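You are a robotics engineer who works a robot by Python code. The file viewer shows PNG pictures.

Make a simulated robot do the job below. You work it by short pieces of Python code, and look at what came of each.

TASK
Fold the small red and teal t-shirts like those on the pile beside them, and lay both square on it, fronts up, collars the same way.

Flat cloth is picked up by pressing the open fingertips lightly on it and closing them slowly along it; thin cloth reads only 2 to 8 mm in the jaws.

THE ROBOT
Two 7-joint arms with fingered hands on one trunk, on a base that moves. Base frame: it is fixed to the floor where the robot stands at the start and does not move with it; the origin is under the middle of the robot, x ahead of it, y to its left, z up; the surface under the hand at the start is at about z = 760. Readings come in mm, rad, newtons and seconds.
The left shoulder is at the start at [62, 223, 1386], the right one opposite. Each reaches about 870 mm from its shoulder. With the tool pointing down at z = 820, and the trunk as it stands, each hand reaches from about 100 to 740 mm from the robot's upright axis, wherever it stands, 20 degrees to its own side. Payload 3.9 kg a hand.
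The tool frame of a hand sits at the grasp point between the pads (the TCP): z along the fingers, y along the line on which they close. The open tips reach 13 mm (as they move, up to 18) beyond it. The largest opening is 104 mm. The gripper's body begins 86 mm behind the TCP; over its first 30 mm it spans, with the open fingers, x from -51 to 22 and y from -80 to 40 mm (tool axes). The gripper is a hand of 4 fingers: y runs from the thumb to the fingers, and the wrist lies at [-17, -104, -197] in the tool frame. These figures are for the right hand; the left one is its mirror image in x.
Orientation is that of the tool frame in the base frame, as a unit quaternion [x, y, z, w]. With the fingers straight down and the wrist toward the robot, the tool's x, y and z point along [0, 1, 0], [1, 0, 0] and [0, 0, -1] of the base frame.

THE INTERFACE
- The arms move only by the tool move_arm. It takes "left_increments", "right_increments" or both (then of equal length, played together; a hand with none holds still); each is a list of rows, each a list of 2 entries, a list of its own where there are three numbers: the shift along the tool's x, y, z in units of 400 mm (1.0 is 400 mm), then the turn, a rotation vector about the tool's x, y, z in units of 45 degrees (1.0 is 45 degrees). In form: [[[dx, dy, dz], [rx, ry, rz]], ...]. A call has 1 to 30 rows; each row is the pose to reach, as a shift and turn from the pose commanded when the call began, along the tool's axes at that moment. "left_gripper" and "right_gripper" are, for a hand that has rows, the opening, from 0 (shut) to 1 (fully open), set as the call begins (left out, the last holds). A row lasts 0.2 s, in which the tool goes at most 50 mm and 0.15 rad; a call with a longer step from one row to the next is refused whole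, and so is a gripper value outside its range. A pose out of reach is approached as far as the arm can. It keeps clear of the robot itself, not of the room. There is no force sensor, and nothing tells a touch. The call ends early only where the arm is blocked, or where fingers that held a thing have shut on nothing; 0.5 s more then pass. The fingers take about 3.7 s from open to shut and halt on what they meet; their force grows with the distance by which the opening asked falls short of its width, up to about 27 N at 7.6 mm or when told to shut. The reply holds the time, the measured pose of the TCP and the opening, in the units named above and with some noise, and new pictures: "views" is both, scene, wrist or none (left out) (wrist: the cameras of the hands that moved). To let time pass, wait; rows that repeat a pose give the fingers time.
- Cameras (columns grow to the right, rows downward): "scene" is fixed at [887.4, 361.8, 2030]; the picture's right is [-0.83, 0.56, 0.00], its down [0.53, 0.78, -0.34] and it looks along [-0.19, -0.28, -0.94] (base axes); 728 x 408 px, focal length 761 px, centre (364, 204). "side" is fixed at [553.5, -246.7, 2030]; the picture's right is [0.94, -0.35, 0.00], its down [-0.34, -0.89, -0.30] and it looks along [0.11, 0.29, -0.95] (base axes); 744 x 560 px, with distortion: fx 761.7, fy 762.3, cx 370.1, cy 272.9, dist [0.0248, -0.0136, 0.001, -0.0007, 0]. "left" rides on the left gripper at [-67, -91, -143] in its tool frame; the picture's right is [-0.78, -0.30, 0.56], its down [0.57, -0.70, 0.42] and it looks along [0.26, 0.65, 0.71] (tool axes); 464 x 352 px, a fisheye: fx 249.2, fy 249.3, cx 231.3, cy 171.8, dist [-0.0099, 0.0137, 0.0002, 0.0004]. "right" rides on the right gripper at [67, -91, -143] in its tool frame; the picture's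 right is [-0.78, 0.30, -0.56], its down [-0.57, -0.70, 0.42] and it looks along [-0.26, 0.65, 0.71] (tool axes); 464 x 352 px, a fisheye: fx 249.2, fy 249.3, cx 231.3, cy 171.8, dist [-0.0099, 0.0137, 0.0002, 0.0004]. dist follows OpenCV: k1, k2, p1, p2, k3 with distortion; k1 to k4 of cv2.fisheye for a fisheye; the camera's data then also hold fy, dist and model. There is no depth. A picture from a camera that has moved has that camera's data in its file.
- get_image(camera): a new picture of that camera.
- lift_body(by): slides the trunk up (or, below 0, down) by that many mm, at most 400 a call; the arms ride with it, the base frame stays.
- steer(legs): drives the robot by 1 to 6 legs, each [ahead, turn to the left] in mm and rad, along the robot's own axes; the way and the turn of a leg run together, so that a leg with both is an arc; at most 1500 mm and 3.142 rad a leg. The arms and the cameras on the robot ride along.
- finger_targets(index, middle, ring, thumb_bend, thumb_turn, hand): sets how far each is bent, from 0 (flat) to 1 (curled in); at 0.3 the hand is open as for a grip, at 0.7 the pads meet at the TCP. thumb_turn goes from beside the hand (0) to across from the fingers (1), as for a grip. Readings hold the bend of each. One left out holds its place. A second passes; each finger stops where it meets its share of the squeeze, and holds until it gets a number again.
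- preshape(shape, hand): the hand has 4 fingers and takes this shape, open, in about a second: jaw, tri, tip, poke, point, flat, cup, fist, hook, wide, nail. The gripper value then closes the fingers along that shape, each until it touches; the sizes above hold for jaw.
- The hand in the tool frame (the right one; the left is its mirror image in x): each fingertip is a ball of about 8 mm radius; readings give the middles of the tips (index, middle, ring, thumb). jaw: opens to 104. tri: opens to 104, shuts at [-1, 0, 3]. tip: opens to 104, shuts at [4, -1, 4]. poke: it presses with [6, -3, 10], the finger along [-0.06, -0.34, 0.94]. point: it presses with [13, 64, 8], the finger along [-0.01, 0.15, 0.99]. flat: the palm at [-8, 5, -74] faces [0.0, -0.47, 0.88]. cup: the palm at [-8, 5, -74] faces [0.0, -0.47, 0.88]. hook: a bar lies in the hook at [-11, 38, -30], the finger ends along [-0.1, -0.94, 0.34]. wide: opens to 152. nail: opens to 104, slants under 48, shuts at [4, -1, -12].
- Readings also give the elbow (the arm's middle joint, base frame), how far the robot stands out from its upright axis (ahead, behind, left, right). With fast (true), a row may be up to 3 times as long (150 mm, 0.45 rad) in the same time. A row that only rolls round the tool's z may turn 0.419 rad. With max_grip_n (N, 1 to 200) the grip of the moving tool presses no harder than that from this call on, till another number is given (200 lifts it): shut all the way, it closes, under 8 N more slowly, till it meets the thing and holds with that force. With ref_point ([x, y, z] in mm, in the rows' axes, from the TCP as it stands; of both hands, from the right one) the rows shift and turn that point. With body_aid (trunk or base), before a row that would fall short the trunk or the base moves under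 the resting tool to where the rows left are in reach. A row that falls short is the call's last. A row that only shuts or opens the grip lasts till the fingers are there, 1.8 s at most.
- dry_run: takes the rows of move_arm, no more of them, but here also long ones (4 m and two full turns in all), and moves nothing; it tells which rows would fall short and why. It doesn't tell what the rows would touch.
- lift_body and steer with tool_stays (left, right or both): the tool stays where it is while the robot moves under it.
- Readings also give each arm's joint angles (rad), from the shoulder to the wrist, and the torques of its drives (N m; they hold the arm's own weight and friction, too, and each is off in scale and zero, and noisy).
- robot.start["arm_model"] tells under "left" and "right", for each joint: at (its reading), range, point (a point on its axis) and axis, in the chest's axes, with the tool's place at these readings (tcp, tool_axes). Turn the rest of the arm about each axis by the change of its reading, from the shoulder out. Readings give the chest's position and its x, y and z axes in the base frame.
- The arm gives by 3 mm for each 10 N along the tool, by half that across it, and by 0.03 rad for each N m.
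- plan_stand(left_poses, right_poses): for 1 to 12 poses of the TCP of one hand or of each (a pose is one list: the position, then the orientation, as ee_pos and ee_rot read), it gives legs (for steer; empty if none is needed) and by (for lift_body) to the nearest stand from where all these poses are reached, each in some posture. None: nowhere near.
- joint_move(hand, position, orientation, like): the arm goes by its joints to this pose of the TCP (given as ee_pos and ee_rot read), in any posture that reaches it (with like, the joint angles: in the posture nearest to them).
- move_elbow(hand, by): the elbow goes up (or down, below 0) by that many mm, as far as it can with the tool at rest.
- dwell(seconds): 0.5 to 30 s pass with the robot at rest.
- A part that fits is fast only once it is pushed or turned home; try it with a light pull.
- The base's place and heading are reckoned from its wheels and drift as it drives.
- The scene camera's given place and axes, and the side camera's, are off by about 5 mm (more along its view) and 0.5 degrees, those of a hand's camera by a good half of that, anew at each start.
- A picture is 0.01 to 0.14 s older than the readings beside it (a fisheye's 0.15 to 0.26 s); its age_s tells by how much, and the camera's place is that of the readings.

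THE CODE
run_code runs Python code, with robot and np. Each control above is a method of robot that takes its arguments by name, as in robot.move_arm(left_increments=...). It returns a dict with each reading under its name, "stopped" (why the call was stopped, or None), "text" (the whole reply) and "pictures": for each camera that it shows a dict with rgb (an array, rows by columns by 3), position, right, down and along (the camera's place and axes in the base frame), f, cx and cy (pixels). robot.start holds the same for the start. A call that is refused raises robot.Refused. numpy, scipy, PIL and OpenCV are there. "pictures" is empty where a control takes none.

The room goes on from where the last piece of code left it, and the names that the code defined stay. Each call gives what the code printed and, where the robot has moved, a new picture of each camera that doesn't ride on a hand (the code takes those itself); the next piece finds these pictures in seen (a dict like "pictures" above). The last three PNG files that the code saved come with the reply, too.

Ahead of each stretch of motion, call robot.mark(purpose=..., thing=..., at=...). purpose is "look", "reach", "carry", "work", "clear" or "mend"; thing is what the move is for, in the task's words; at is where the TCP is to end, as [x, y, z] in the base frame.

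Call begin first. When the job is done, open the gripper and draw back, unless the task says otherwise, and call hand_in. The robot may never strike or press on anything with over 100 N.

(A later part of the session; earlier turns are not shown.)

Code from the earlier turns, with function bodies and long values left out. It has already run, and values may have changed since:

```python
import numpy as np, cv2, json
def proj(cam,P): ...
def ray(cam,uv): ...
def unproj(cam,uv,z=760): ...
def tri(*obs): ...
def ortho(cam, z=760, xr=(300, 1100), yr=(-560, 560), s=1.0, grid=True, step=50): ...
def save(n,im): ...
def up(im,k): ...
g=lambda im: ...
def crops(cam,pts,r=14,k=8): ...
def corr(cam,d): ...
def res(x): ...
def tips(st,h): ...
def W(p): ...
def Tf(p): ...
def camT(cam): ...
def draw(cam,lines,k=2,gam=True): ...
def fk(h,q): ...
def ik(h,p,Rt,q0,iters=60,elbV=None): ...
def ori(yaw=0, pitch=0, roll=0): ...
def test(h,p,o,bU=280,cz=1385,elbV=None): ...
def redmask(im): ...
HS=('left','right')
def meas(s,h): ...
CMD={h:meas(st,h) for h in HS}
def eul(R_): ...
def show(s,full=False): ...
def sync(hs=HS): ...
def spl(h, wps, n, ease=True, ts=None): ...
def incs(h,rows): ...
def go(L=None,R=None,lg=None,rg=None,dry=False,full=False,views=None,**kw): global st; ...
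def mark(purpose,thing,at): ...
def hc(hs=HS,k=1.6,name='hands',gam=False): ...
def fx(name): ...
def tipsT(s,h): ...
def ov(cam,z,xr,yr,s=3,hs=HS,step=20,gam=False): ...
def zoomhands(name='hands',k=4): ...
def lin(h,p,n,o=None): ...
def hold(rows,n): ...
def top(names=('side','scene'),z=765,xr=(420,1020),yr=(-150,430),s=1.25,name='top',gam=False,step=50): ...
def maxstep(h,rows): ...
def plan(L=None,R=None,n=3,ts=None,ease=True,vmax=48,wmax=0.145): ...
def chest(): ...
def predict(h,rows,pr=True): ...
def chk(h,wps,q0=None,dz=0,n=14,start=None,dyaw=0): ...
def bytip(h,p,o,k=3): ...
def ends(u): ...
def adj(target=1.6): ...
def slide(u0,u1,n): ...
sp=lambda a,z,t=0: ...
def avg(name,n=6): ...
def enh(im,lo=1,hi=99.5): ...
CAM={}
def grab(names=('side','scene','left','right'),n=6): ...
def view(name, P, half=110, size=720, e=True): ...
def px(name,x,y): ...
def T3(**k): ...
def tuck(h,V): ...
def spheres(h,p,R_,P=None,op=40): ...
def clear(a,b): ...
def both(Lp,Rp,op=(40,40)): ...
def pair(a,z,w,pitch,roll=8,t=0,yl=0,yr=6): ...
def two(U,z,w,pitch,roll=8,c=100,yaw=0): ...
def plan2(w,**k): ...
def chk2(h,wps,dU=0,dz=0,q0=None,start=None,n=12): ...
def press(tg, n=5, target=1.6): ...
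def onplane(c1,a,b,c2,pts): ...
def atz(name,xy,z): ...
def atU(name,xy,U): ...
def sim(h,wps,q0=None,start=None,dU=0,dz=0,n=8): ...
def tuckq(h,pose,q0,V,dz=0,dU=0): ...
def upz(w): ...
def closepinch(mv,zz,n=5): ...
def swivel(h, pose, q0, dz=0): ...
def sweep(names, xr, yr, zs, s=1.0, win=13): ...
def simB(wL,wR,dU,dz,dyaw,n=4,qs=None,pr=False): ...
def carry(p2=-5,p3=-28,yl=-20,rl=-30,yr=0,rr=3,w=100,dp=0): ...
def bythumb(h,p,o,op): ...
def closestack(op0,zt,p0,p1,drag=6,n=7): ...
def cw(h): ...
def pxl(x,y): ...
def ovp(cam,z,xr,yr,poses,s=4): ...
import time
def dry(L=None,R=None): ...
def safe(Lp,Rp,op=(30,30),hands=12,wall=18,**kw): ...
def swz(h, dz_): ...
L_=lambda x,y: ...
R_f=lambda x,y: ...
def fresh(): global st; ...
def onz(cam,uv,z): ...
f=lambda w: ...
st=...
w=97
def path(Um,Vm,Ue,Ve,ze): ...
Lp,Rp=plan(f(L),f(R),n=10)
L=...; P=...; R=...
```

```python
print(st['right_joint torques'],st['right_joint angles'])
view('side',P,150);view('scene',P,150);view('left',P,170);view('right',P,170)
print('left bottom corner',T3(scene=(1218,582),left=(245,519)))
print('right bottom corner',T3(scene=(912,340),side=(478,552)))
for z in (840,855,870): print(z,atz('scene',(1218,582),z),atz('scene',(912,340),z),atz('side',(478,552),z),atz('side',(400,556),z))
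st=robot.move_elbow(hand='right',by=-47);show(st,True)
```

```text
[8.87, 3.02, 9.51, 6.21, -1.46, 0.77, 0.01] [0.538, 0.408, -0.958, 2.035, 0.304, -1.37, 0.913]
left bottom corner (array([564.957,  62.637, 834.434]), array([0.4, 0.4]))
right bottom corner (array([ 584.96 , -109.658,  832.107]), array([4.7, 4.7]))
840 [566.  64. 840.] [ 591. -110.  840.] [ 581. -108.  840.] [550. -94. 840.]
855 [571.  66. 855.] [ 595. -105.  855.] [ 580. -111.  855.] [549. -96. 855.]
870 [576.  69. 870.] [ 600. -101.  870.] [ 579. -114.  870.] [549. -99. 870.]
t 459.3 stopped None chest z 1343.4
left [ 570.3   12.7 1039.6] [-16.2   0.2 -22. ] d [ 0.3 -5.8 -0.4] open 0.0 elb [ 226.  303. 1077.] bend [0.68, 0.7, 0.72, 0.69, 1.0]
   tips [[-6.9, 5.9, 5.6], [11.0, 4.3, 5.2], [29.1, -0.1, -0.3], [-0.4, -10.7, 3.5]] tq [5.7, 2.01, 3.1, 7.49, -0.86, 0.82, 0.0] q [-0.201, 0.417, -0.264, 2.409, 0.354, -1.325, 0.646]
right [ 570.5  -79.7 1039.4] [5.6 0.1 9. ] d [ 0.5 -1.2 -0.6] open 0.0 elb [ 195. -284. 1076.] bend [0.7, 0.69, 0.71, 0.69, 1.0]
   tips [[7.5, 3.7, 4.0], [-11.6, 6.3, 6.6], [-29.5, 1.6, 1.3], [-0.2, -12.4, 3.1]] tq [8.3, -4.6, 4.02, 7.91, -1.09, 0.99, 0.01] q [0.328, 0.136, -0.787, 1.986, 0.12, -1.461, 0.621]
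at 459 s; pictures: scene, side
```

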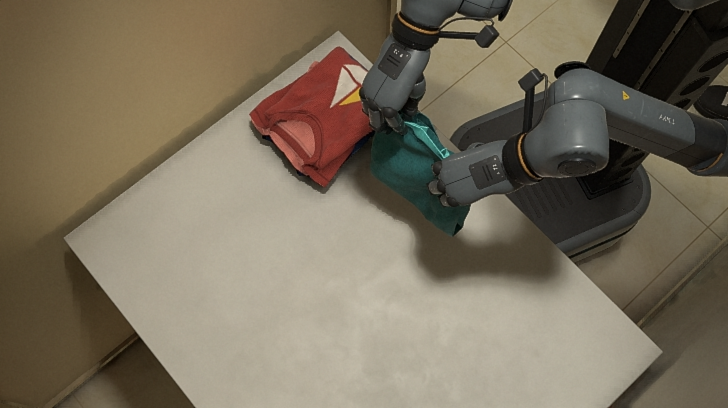

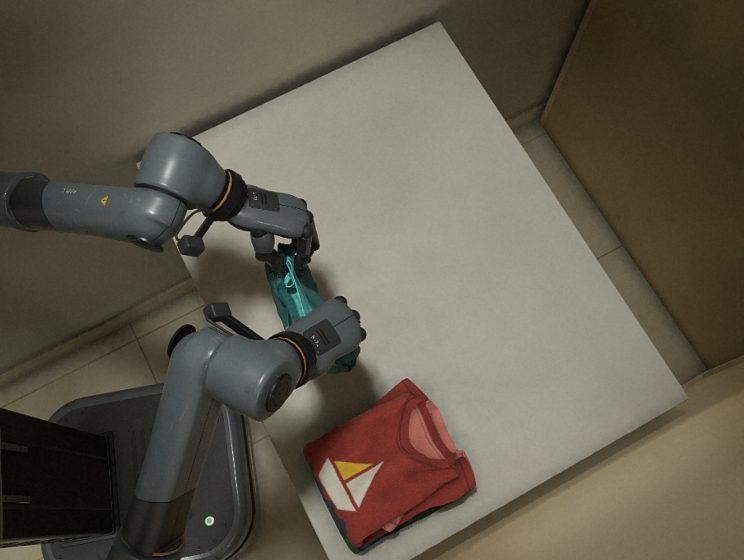

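```python
sync();w=95
def rows_(W_):
    return f([((U,V+w/2,z),(yl,p,rl)) for U,V,z,p,yl,rl,yr,rr in W_]),f([((U,V-w/2,z),(yr,p,rr)) for U,V,z,p,yl,rl,yr,rr in W_])
W1=[(520,-150,1062,-2,-18,-27,3,6),(468,-240,1062,-5,-19,-31,0,4)]
W2=[(452,-263,1040,-6,-19,-32,0,4),(474,-263,1011,-9,-19,-32,0,4),(529,-262,983,-15,-19,-32,0,4),(589,-261,930,-23,-19,-32,0,4),(620,-261,887,-28,-19,-32,0,4)]
Lp,Rp=plan(*rows_(W1+W2),n=22);print(np.round(both(Lp,Rp,(5,5)),1));dry(Lp,Rp)
print([o[3][3].round().tolist() for o in predict('right',Rp,False)[::2]])
Lp,Rp=plan(*rows_(W1),n=9);print(np.round(both(Lp,Rp,(5,5)),1));dry(Lp,Rp)
```

```text
left 22 rows; max err 0.0 0.00 outer elbow [ 227.  299. 1076.] outer wrist [ 493.  122. 1217.] end q [ 0.47  0.04 -0.46  1.27  0.53 -1.23  0.81]
right 22 rows; max err 0.0 0.00 outer elbow [ 130. -365. 1084.] outer wrist [ 395. -341. 1223.] end q [ 0.63  0.26 -0.52  1.16  0.55 -1.42  0.25]
hands 12 (row 21) left wall 90 right wall 24 lowest body z 869
[11.9 90.  24.   0. ]
DRY: every row is in reach
[[194.0, -288.0, 1075.0], [179.0, -305.0, 1074.0], [159.0, -324.0, 1074.0], [134.0, -341.0, 1075.0], [106.0, -355.0, 1077.0], [74.0, -363.0, 1081.0], [77.0, -363.0, 1081.0], [130.0, -365.0, 1084.0], [179.0, -362.0, 1094.0], [225.0, -352.0, 1109.0], [263.0, -338.0, 1127.0]]
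left 9 rows; max err 0.0 0.00 outer elbow [ 227.  298. 1075.] outer wrist [ 492.  120. 1217.] end q [ 0.01  0.12 -0.8   2.26 -0.03 -1.44  1.02]
right 9 rows; max err 0.0 0.00 outer elbow [  88. -362. 1080.] outer wrist [ 381. -318. 1265.] end q [ 0.03  0.45 -0.35  2.4   0.38 -1.65  0.38]
hands 28 (row 0) left wall 91 right wall 52 lowest body z 988
[28.  91.  51.5  0. ]
DRY: every row is in reach
at 461 s; pictures: scene, side
```

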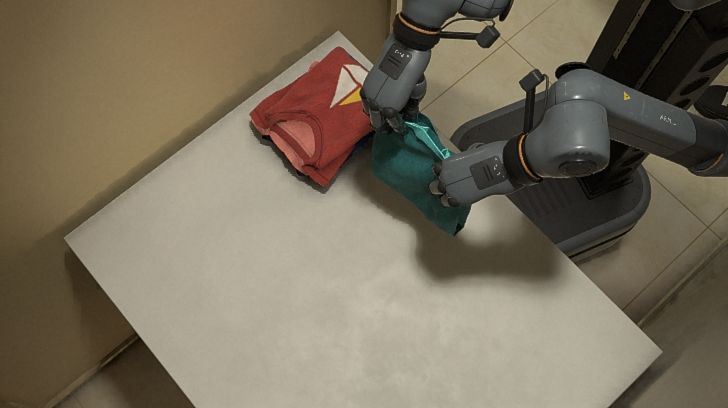

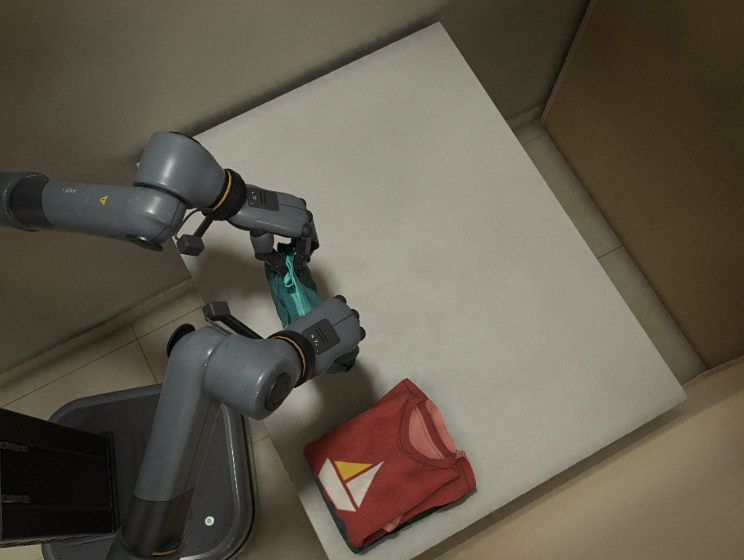

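```python
W1=[(522,-150,1062,-2,-18,-27,3,6),(468,-252,1060,-5,-19,-31,0,4)]
Lp,Rp=plan(*rows_(W1),n=10)
mark('carry','folded teal t-shirt',(655,-310,868))
if safe(Lp,Rp,op=(5,5),wall=35):
    time.sleep(1.5);grab(n=3)
    P=(475,-255,900)
    save('a',np.hstack([g(view('side',P,150)),g(view('scene',P,150))]))
    save('b',np.hstack([g(view('left',P,170)),g(view('right',P,170))]))
    L,R=rows_(W2+[(655,-261,868,-28,-19,-32,0,4),(715,-261,860,-4,-19,-30,0,4)])
    for E,q in swivel('right',CMD['right'],st['right_joint angles'])[::2]:
        if E[2]<1110 and E[1]<-250: print(E.round(),simB([cw('left')]+L,[cw('right')]+R,0,0,0,qs={'left':st['left_joint angles'],'right':q}),sim('right',R,q0=q)[0])
```

```text
left 10 rows; max err 0.0 0.00 outer elbow [ 227.  298. 1075.] outer wrist [ 493.  121. 1217.] end q [ 0.03  0.1  -0.82  2.22 -0.04 -1.43  1.03]
right 10 rows; max err 0.0 0.00 outer elbow [  84. -364. 1081.] outer wrist [ 381. -330. 1263.] end q [ 0.02  0.46 -0.31  2.39  0.41 -1.64  0.35]
hands 28 (row 0) left wall 91 right wall 43 lowest body z 988
DRY: every row is in reach
t 463.9 stopped None chest z 1344.0
left [ 468.3 -199.7 1060. ] [-18.8  -5.  -31. ] d [0.3 4.8 0. ] open 0.0 elb [ 281.  209. 1060.] bend [0.68, 0.7, 0.72, 0.69, 1.0]
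right [ 468.8 -298.3 1061.3] [ 0.6 -5.1  4.1] d [0.8 1.2 1.3] open 0.0 elb [  84. -374. 1087.] bend [0.7, 0.69, 0.71, 0.69, 1.0]
[  77. -403. 1105.] {'err': 0, 'hands': 12, 'wl': 183, 'wr': 3, 'torso': 6, 'q4': np.float64(2.41), 'q4min': np.float64(0.83)} [403, 401, 400, 395, 374, 348, 331]
[  80. -383. 1093.] {'err': 0, 'hands': 12, 'wl': 183, 'wr': 14, 'torso': 6, 'q4': np.float64(2.4), 'q4min': np.float64(0.82)} [383, 382, 382, 379, 362, 340, 324]
[  84. -363. 1082.] {'err': 0, 'hands': 12, 'wl': 183, 'wr': 25, 'torso': 6, 'q4': np.float64(2.39), 'q4min': np.float64(0.81)} [363, 362, 364, 362, 350, 331, 318]
[  88. -342. 1073.] {'err': 0, 'hands': 12, 'wl': 183, 'wr': 37, 'torso': 6, 'q4': np.float64(2.38), 'q4min': np.float64(0.79)} [342, 342, 345, 345, 337, 322, 311]
[  93. -321. 1066.] {'err': 0, 'hands': 12, 'wl': 183, 'wr': 42, 'torso': 6, 'q4': np.float64(2.38), 'q4min': np.float64(0.78)} [320, 321, 327, 328, 324, 313, 303]
[  99. -299. 1060.] {'err': 0, 'hands': 12, 'wl': 183, 'wr': 42, 'torso': 6, 'q4': np.float64(2.37), 'q4min': np.float64(0.77)} [299, 301, 309, 311, 310, 304, 296]
[ 105. -278. 1057.] {'err': 0, 'hands': 12, 'wl': 183, 'wr': 42, 'torso': 6, 'q4': np.float64(2.36), 'q4min': np.float64(0.75)} [277, 280, 291, 297, 297, 294, 289]
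[ 111. -256. 1055.] {'err': 0, 'hands': 12, 'wl': 183, 'wr': 42, 'torso': 6, 'q4': np.float64(2.35), 'q4min': np.float64(0.74)} [256, 260, 273, 283, 285, 285, 282]
at 464 s; pictures: scene, side, a.png, b.png
```

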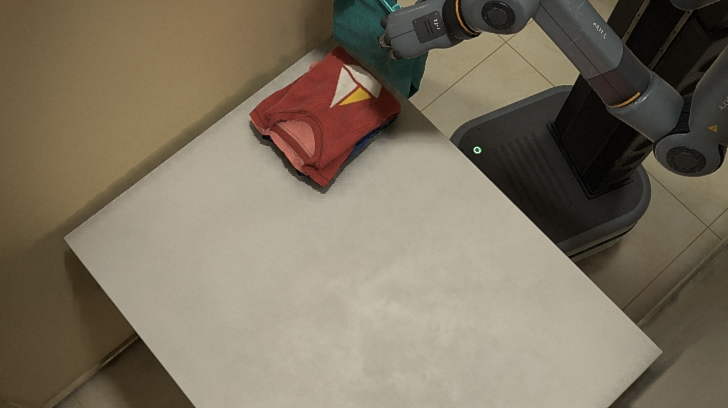

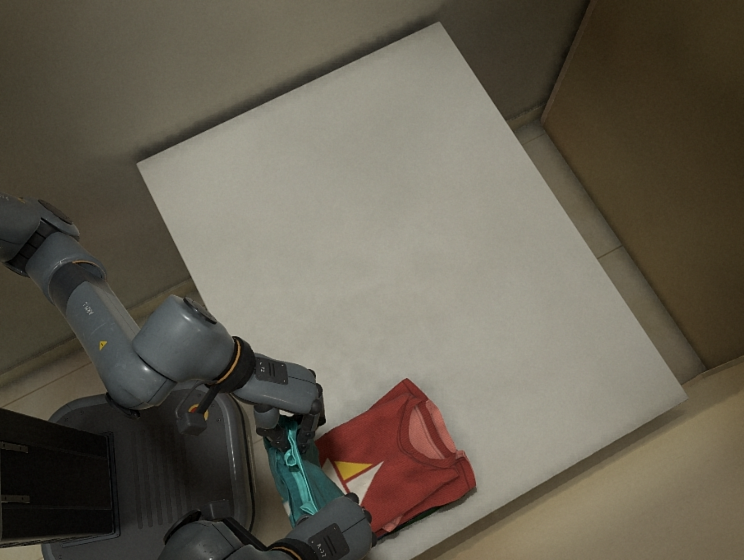

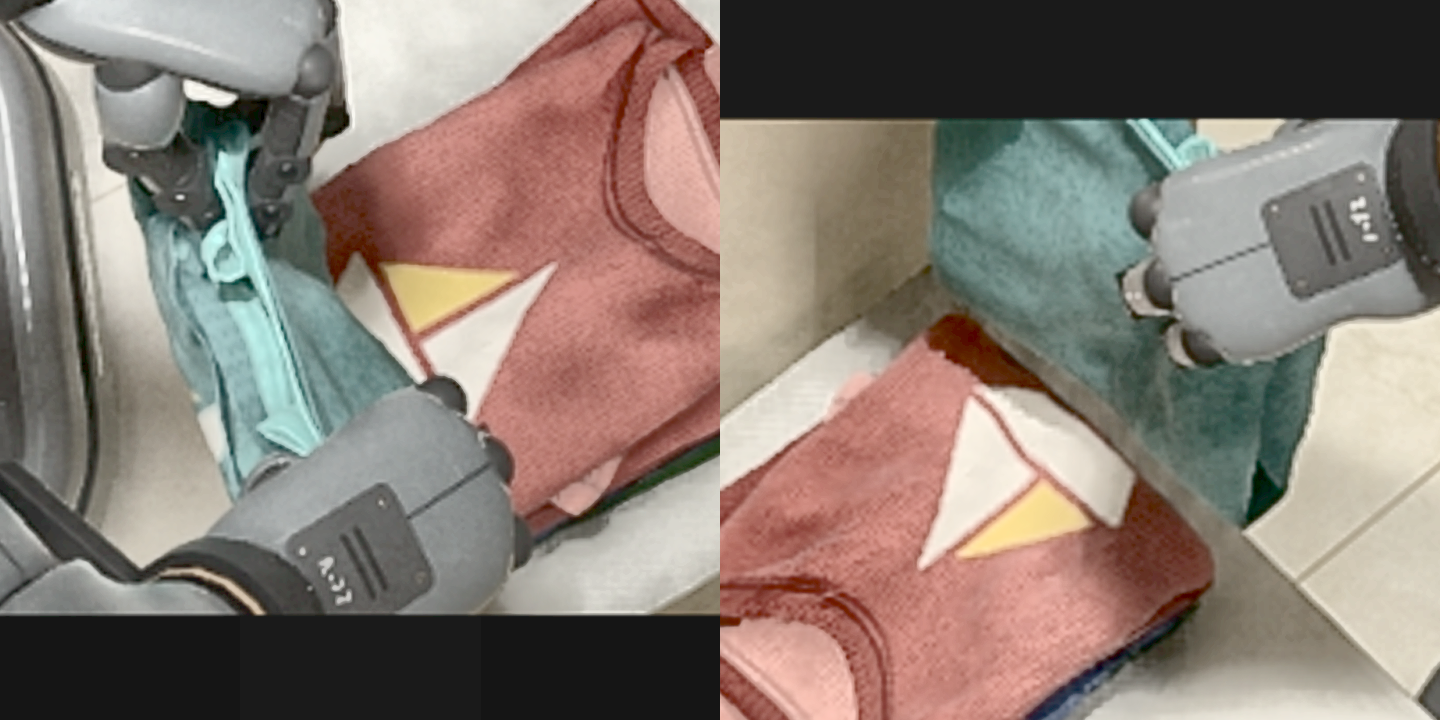

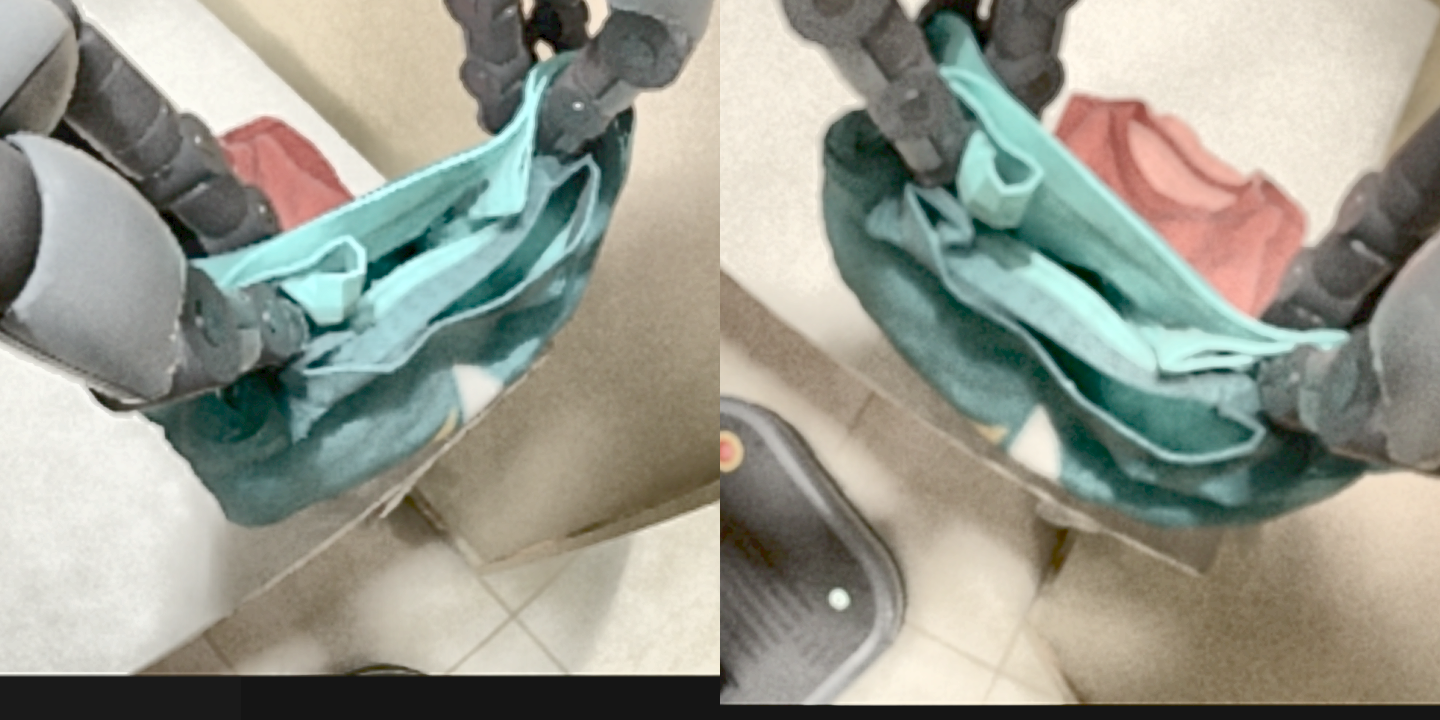

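```python
sync()
print('left bottom corner',T3(scene=(1245,527),left=(245,527)))
for z in (845,855,865,875): print(z,atz('scene',(1245,527),z),atz('scene',(1290,485),z),atz('scene',(950,300),z),atz('scene',(932,262),z),atz('scene',(1100,395),z))
print('red near edge',atz('scene',(1212,560),825),atz('scene',(965,313),825),atz('scene',(1100,420),825))
st=robot.move_elbow(hand='right',by=-26);show(st)
```

```text
left bottom corner (array([ 453.359, -170.124,  846.903]), array([3., 3.]))
845 [ 454. -173.  845.] [ 426. -176.  845.] [ 476. -339.  845.] [ 469. -358.  845.] [ 458. -261.  845.]
855 [ 458. -170.  855.] [ 431. -172.  855.] [ 479. -334.  855.] [ 473. -353.  855.] [ 462. -257.  855.]
865 [ 462. -166.  865.] [ 435. -168.  865.] [ 483. -329.  865.] [ 477. -348.  865.] [ 466. -252.  865.]
875 [ 466. -163.  875.] [ 439. -165.  875.] [ 487. -324.  875.] [ 481. -343.  875.] [ 470. -248.  875.]
red near edge [ 467. -178.  825.] [ 467. -339.  825.] [ 458. -260.  825.]
t 465.2 stopped None chest z 1343.0
left [ 468.8 -200.1 1059.6] [-18.8  -5.  -31. ] d [ 0.5 -0.4 -0.4] open 0.0 elb [ 282.  208. 1059.] bend [0.68, 0.7, 0.72, 0.69, 1.0]
right [ 468.8 -299.  1061.1] [ 0.6 -5.1  4.1] d [ 0.  -0.7 -0.2] open 0.0 elb [  98. -314. 1063.] bend [0.7, 0.69, 0.71, 0.69, 1.0]
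at 465 s; pictures: scene, side
```

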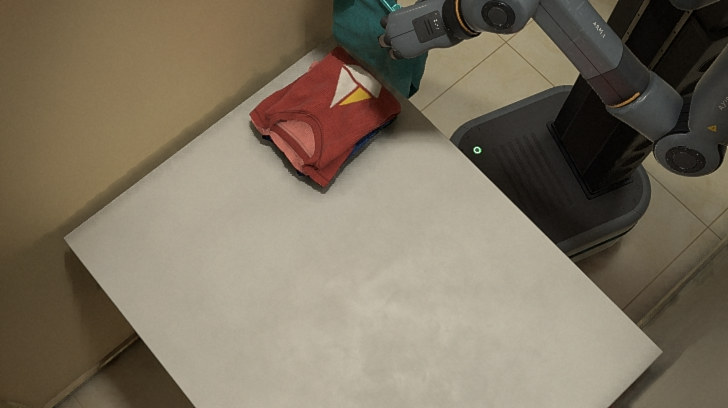

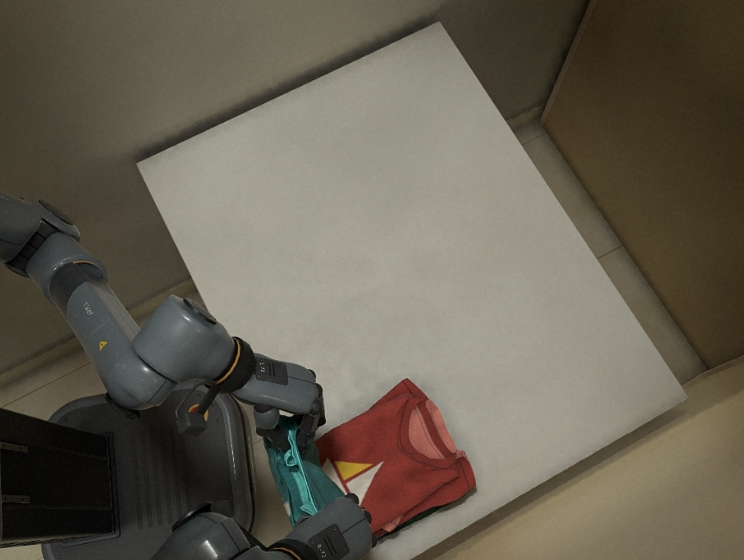

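```python
import inspect
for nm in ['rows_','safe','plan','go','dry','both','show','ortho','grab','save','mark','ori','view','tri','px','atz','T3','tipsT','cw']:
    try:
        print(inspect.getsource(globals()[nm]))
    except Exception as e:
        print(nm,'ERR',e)
show()
print(w)
```

```text
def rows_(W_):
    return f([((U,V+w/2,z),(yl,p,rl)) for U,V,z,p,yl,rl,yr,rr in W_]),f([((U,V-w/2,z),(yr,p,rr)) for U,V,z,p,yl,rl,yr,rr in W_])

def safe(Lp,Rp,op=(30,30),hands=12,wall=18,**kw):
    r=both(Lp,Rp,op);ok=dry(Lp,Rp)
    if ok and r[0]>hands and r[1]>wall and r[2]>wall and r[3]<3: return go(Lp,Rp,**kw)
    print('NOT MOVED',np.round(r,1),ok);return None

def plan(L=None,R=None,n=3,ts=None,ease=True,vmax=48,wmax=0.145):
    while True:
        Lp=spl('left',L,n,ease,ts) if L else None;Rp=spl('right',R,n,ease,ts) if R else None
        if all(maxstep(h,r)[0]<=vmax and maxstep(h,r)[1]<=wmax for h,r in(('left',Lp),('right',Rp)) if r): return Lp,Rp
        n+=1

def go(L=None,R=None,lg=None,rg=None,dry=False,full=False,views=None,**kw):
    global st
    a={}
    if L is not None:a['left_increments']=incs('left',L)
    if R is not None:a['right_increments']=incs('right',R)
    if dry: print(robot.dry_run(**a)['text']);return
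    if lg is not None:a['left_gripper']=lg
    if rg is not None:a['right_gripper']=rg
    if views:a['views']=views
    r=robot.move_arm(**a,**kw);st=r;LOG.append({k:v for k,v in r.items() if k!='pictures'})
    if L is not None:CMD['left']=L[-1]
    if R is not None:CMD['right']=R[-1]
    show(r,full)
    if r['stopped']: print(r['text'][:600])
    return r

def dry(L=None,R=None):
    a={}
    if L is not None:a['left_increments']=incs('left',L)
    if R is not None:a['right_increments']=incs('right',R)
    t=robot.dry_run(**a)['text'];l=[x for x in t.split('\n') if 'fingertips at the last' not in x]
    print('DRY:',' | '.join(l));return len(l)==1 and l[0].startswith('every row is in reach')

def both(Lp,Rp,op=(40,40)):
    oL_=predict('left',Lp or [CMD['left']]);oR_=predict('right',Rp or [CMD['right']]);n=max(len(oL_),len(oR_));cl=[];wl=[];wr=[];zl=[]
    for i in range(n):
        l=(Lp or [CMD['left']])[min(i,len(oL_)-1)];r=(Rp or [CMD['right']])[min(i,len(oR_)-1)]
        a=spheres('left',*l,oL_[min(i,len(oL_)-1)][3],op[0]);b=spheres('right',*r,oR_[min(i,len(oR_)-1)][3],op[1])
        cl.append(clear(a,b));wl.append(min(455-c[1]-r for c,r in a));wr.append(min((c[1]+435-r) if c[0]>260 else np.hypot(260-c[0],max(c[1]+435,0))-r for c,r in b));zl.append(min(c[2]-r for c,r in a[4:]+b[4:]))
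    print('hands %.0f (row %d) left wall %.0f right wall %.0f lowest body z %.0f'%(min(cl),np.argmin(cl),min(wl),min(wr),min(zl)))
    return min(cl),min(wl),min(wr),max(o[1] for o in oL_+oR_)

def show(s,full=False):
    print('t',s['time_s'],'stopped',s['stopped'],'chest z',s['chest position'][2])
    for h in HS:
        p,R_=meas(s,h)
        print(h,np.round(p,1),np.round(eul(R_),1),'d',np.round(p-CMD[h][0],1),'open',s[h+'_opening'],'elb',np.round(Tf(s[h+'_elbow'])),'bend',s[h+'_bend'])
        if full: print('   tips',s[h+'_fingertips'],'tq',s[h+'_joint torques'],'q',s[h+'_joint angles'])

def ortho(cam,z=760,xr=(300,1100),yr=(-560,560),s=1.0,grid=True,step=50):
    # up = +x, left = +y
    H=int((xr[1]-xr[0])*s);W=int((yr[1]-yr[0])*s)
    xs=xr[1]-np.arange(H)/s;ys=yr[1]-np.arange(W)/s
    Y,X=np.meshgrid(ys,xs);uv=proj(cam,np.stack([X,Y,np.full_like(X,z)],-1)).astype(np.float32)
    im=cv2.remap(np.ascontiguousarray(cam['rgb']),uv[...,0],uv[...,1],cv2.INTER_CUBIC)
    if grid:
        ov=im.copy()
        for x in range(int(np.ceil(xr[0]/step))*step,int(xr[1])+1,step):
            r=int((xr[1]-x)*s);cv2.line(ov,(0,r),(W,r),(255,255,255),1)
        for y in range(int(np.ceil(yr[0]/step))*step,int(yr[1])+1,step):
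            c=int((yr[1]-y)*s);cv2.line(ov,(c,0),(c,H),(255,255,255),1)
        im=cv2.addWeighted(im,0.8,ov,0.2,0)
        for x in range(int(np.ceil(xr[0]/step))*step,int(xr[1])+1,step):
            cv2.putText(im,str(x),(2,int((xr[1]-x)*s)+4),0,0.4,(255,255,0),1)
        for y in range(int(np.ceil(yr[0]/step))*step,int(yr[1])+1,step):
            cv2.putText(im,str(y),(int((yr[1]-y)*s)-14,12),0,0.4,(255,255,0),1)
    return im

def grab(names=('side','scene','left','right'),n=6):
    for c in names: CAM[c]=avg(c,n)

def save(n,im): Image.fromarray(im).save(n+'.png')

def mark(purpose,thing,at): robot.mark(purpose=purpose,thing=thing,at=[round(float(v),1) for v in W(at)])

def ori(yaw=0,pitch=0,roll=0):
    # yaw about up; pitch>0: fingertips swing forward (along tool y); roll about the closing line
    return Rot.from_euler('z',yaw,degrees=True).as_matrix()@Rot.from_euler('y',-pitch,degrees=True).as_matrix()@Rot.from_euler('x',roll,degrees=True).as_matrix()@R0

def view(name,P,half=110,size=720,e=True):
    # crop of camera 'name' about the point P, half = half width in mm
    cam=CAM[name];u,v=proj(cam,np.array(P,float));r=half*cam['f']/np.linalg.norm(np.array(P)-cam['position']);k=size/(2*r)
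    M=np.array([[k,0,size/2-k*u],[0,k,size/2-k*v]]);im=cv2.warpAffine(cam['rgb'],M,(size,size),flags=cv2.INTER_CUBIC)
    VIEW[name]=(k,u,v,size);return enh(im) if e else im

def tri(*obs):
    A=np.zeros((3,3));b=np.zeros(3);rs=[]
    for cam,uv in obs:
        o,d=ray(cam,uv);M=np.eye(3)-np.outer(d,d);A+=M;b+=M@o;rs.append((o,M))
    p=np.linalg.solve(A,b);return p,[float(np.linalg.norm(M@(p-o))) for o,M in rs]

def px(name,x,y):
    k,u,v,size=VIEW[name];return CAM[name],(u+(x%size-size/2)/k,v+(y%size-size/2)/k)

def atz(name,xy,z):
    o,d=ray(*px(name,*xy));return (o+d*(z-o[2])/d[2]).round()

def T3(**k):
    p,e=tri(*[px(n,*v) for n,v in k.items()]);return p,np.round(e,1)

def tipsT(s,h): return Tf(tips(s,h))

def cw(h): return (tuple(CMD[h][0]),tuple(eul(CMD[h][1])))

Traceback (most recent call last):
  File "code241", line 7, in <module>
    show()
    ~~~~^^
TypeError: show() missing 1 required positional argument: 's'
at 465 s; pictures: none, as the robot has not moved
```

```python
show(st,True);print(w,cw('left'),cw('right'))
grab()
a=view('side',(520,-260,900),half=220,size=800);b=view('scene',(520,-260,900),half=220,size=800)
save('a',np.hstack([a,b]))
save('b',np.hstack([cv2.resize(enh(CAM[h]['rgb']),None,fx=1.9,fy=1.9,interpolation=cv2.INTER_CUBIC) for h in HS]))
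```

```text
t 465.2 stopped None chest z 1343.0
left [ 468.8 -200.1 1059.6] [-18.8  -5.  -31. ] d [ 0.5 -0.4 -0.4] open 0.0 elb [ 282.  208. 1059.] bend [0.68, 0.7, 0.72, 0.69, 1.0]
   tips [[-6.9, 5.9, 5.6], [11.0, 4.3, 5.2], [29.1, -0.1, -0.3], [-0.4, -10.7, 3.5]] tq [7.41, -3.57, 2.47, 7.68, -1.08, 0.66, -0.04] q [0.096, 0.209, -0.846, 2.246, 0.016, -1.422, 1.145]
right [ 468.8 -299.  1061.1] [ 0.6 -5.1  4.1] d [ 0.  -0.7 -0.2] open 0.0 elb [  98. -314. 1063.] bend [0.7, 0.69, 0.71, 0.69, 1.0]
   tips [[7.5, 3.7, 4.0], [-11.6, 6.3, 6.6], [-29.5, 1.6, 1.3], [-1.1, -11.5, 3.0]] tq [6.6, 2.41, 3.85, 7.01, -1.05, 0.74, -0.05] q [0.014, 0.272, -0.264, 2.367, 0.309, -1.717, 0.195]
95 ((np.float64(468.3179326727083), np.float64(-199.7255214967797), np.float64(1060.0)), (np.float64(-18.802048913165873), np.float64(-5.008785181227864), np.float64(-30.950639039012458))) ((np.float64(468.79834816602676), np.float64(-298.2854484496431), np.float64(1061.3)), (np.float64(0.5961454835577117), np.float64(-5.082469477478997), np.float64(4.090774494011328)))
at 466 s; pictures: a.png, b.png
```

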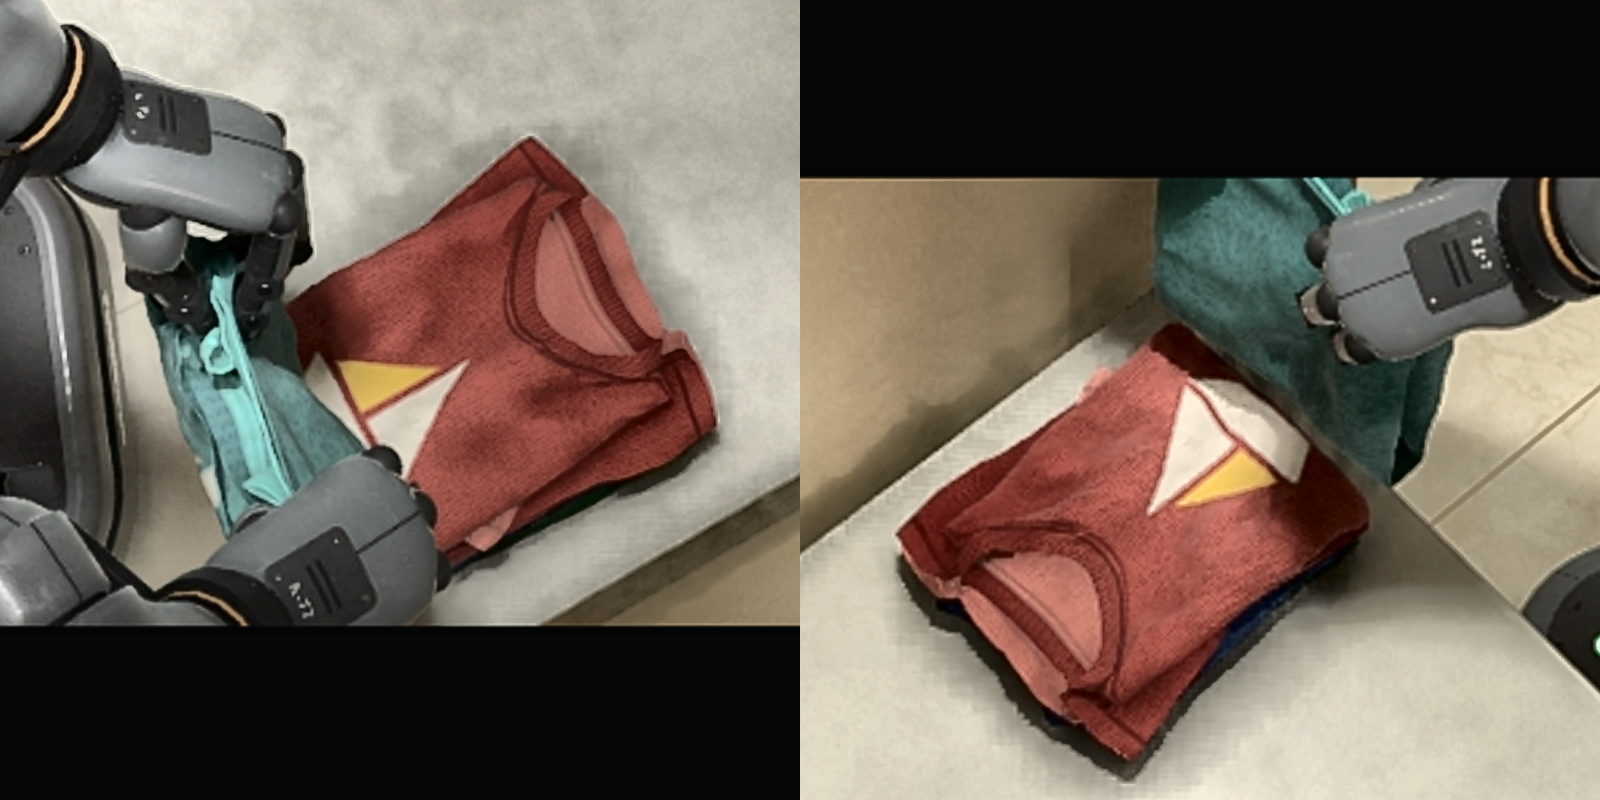

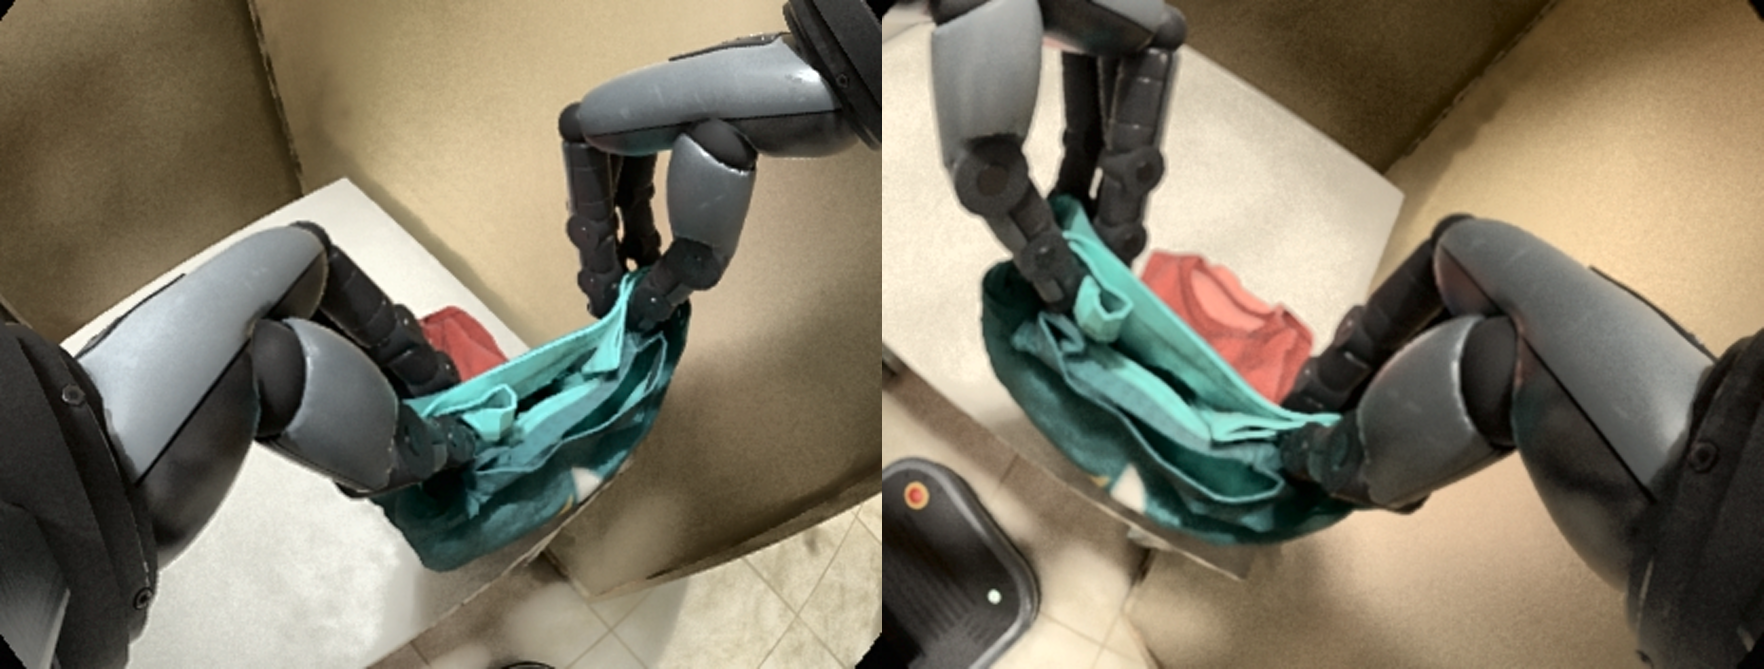

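```python
w=98
def rows2(W_):
    return f([((U+dU,V+w/2,z),(yl,p,rl)) for U,dU,V,z,p,yl,rl,yr,rr in W_]),f([((U-dU,V-w/2,z),(yr,p,rr)) for U,dU,V,z,p,yl,rl,yr,rr in W_])
W3=[(471,3,-250.5,1035,-6,-19,-31,0.5,4),(488,3,-251,1012,-9,-19,-31.5,0,4),(537,2,-251,984,-15,-19,-32,0,4),(595,1,-251,931,-23,-19,-32,0,4),(624,0,-251,890,-28,-19,-32,0,4)]
Lp,Rp=plan(*rows2(W3),n=16)
print(len(Lp));r=both(Lp,Rp,(5,5));print(r);dry(Lp,Rp)
```

```text
16
left 16 rows; max err 0.0 0.00 outer elbow [ 278.  213. 1059.] outer wrist [ 421.  -62. 1224.] end q [ 0.49  0.14 -0.55  1.31  0.63 -1.2   0.87]
right 16 rows; max err 0.0 0.00 outer elbow [ 183. -320. 1079.] outer wrist [ 389. -331. 1234.] end q [ 0.62  0.15 -0.39  1.12  0.42 -1.45  0.18]
hands 15 (row 15) left wall 176 right wall 52 lowest body z 872
(np.float64(14.793628136105461), np.float64(175.65025181811484), np.float64(52.06145109979042), np.float64(0.0037912314900012214))
DRY: every row is in reach
at 466 s; pictures: scene, side
```

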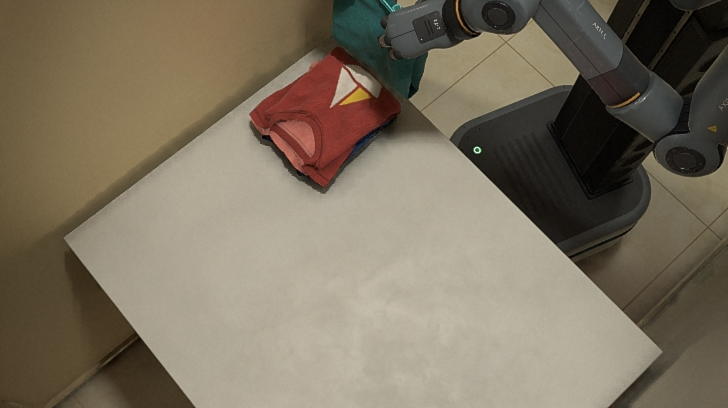

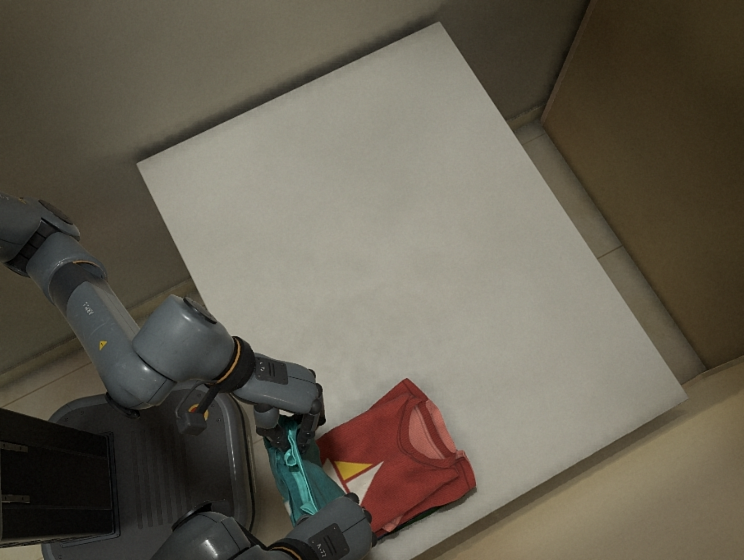

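```python
mark('carry','teal t-shirt',(624,-251,890))
safe(Lp,Rp,op=(5,5),hands=9,wall=30)
grab()
a=view('side',(560,-260,860),half=200,size=800);b=view('scene',(560,-260,860),half=200,size=800)
save('a',np.hstack([a,b]))
save('b',np.hstack([cv2.resize(enh(CAM[h]['rgb']),None,fx=1.9,fy=1.9,interpolation=cv2.INTER_CUBIC) for h in HS]))
save('c',np.hstack([enh(ortho(CAM[c],z=850,xr=(420,720),yr=(-400,-120),s=3)) for c in('side','scene')]))
```

```text
left 16 rows; max err 0.0 0.00 outer elbow [ 278.  213. 1059.] outer wrist [ 421.  -62. 1224.] end q [ 0.49  0.14 -0.55  1.31  0.63 -1.2   0.87]
right 16 rows; max err 0.0 0.00 outer elbow [ 183. -320. 1079.] outer wrist [ 389. -331. 1234.] end q [ 0.62  0.15 -0.39  1.12  0.42 -1.45  0.18]
hands 15 (row 15) left wall 176 right wall 52 lowest body z 872
DRY: every row is in reach
t 469.3 stopped None chest z 1343.4
left [ 623.2 -201.6  889.6] [-19.2 -28.  -31.8] d [-0.8  0.4 -0.4] open 0.0 elb [ 400.  165. 1109.] bend [0.68, 0.7, 0.72, 0.69, 1.0]
right [ 623.9 -300.9  889.4] [ -0.2 -28.2   3.8] d [-0.1 -0.9 -0.6] open 0.0 elb [ 274. -324. 1131.] bend [0.7, 0.69, 0.71, 0.69, 1.0]
at 473 s; pictures: scene, side, a.png, b.png, c.png
```

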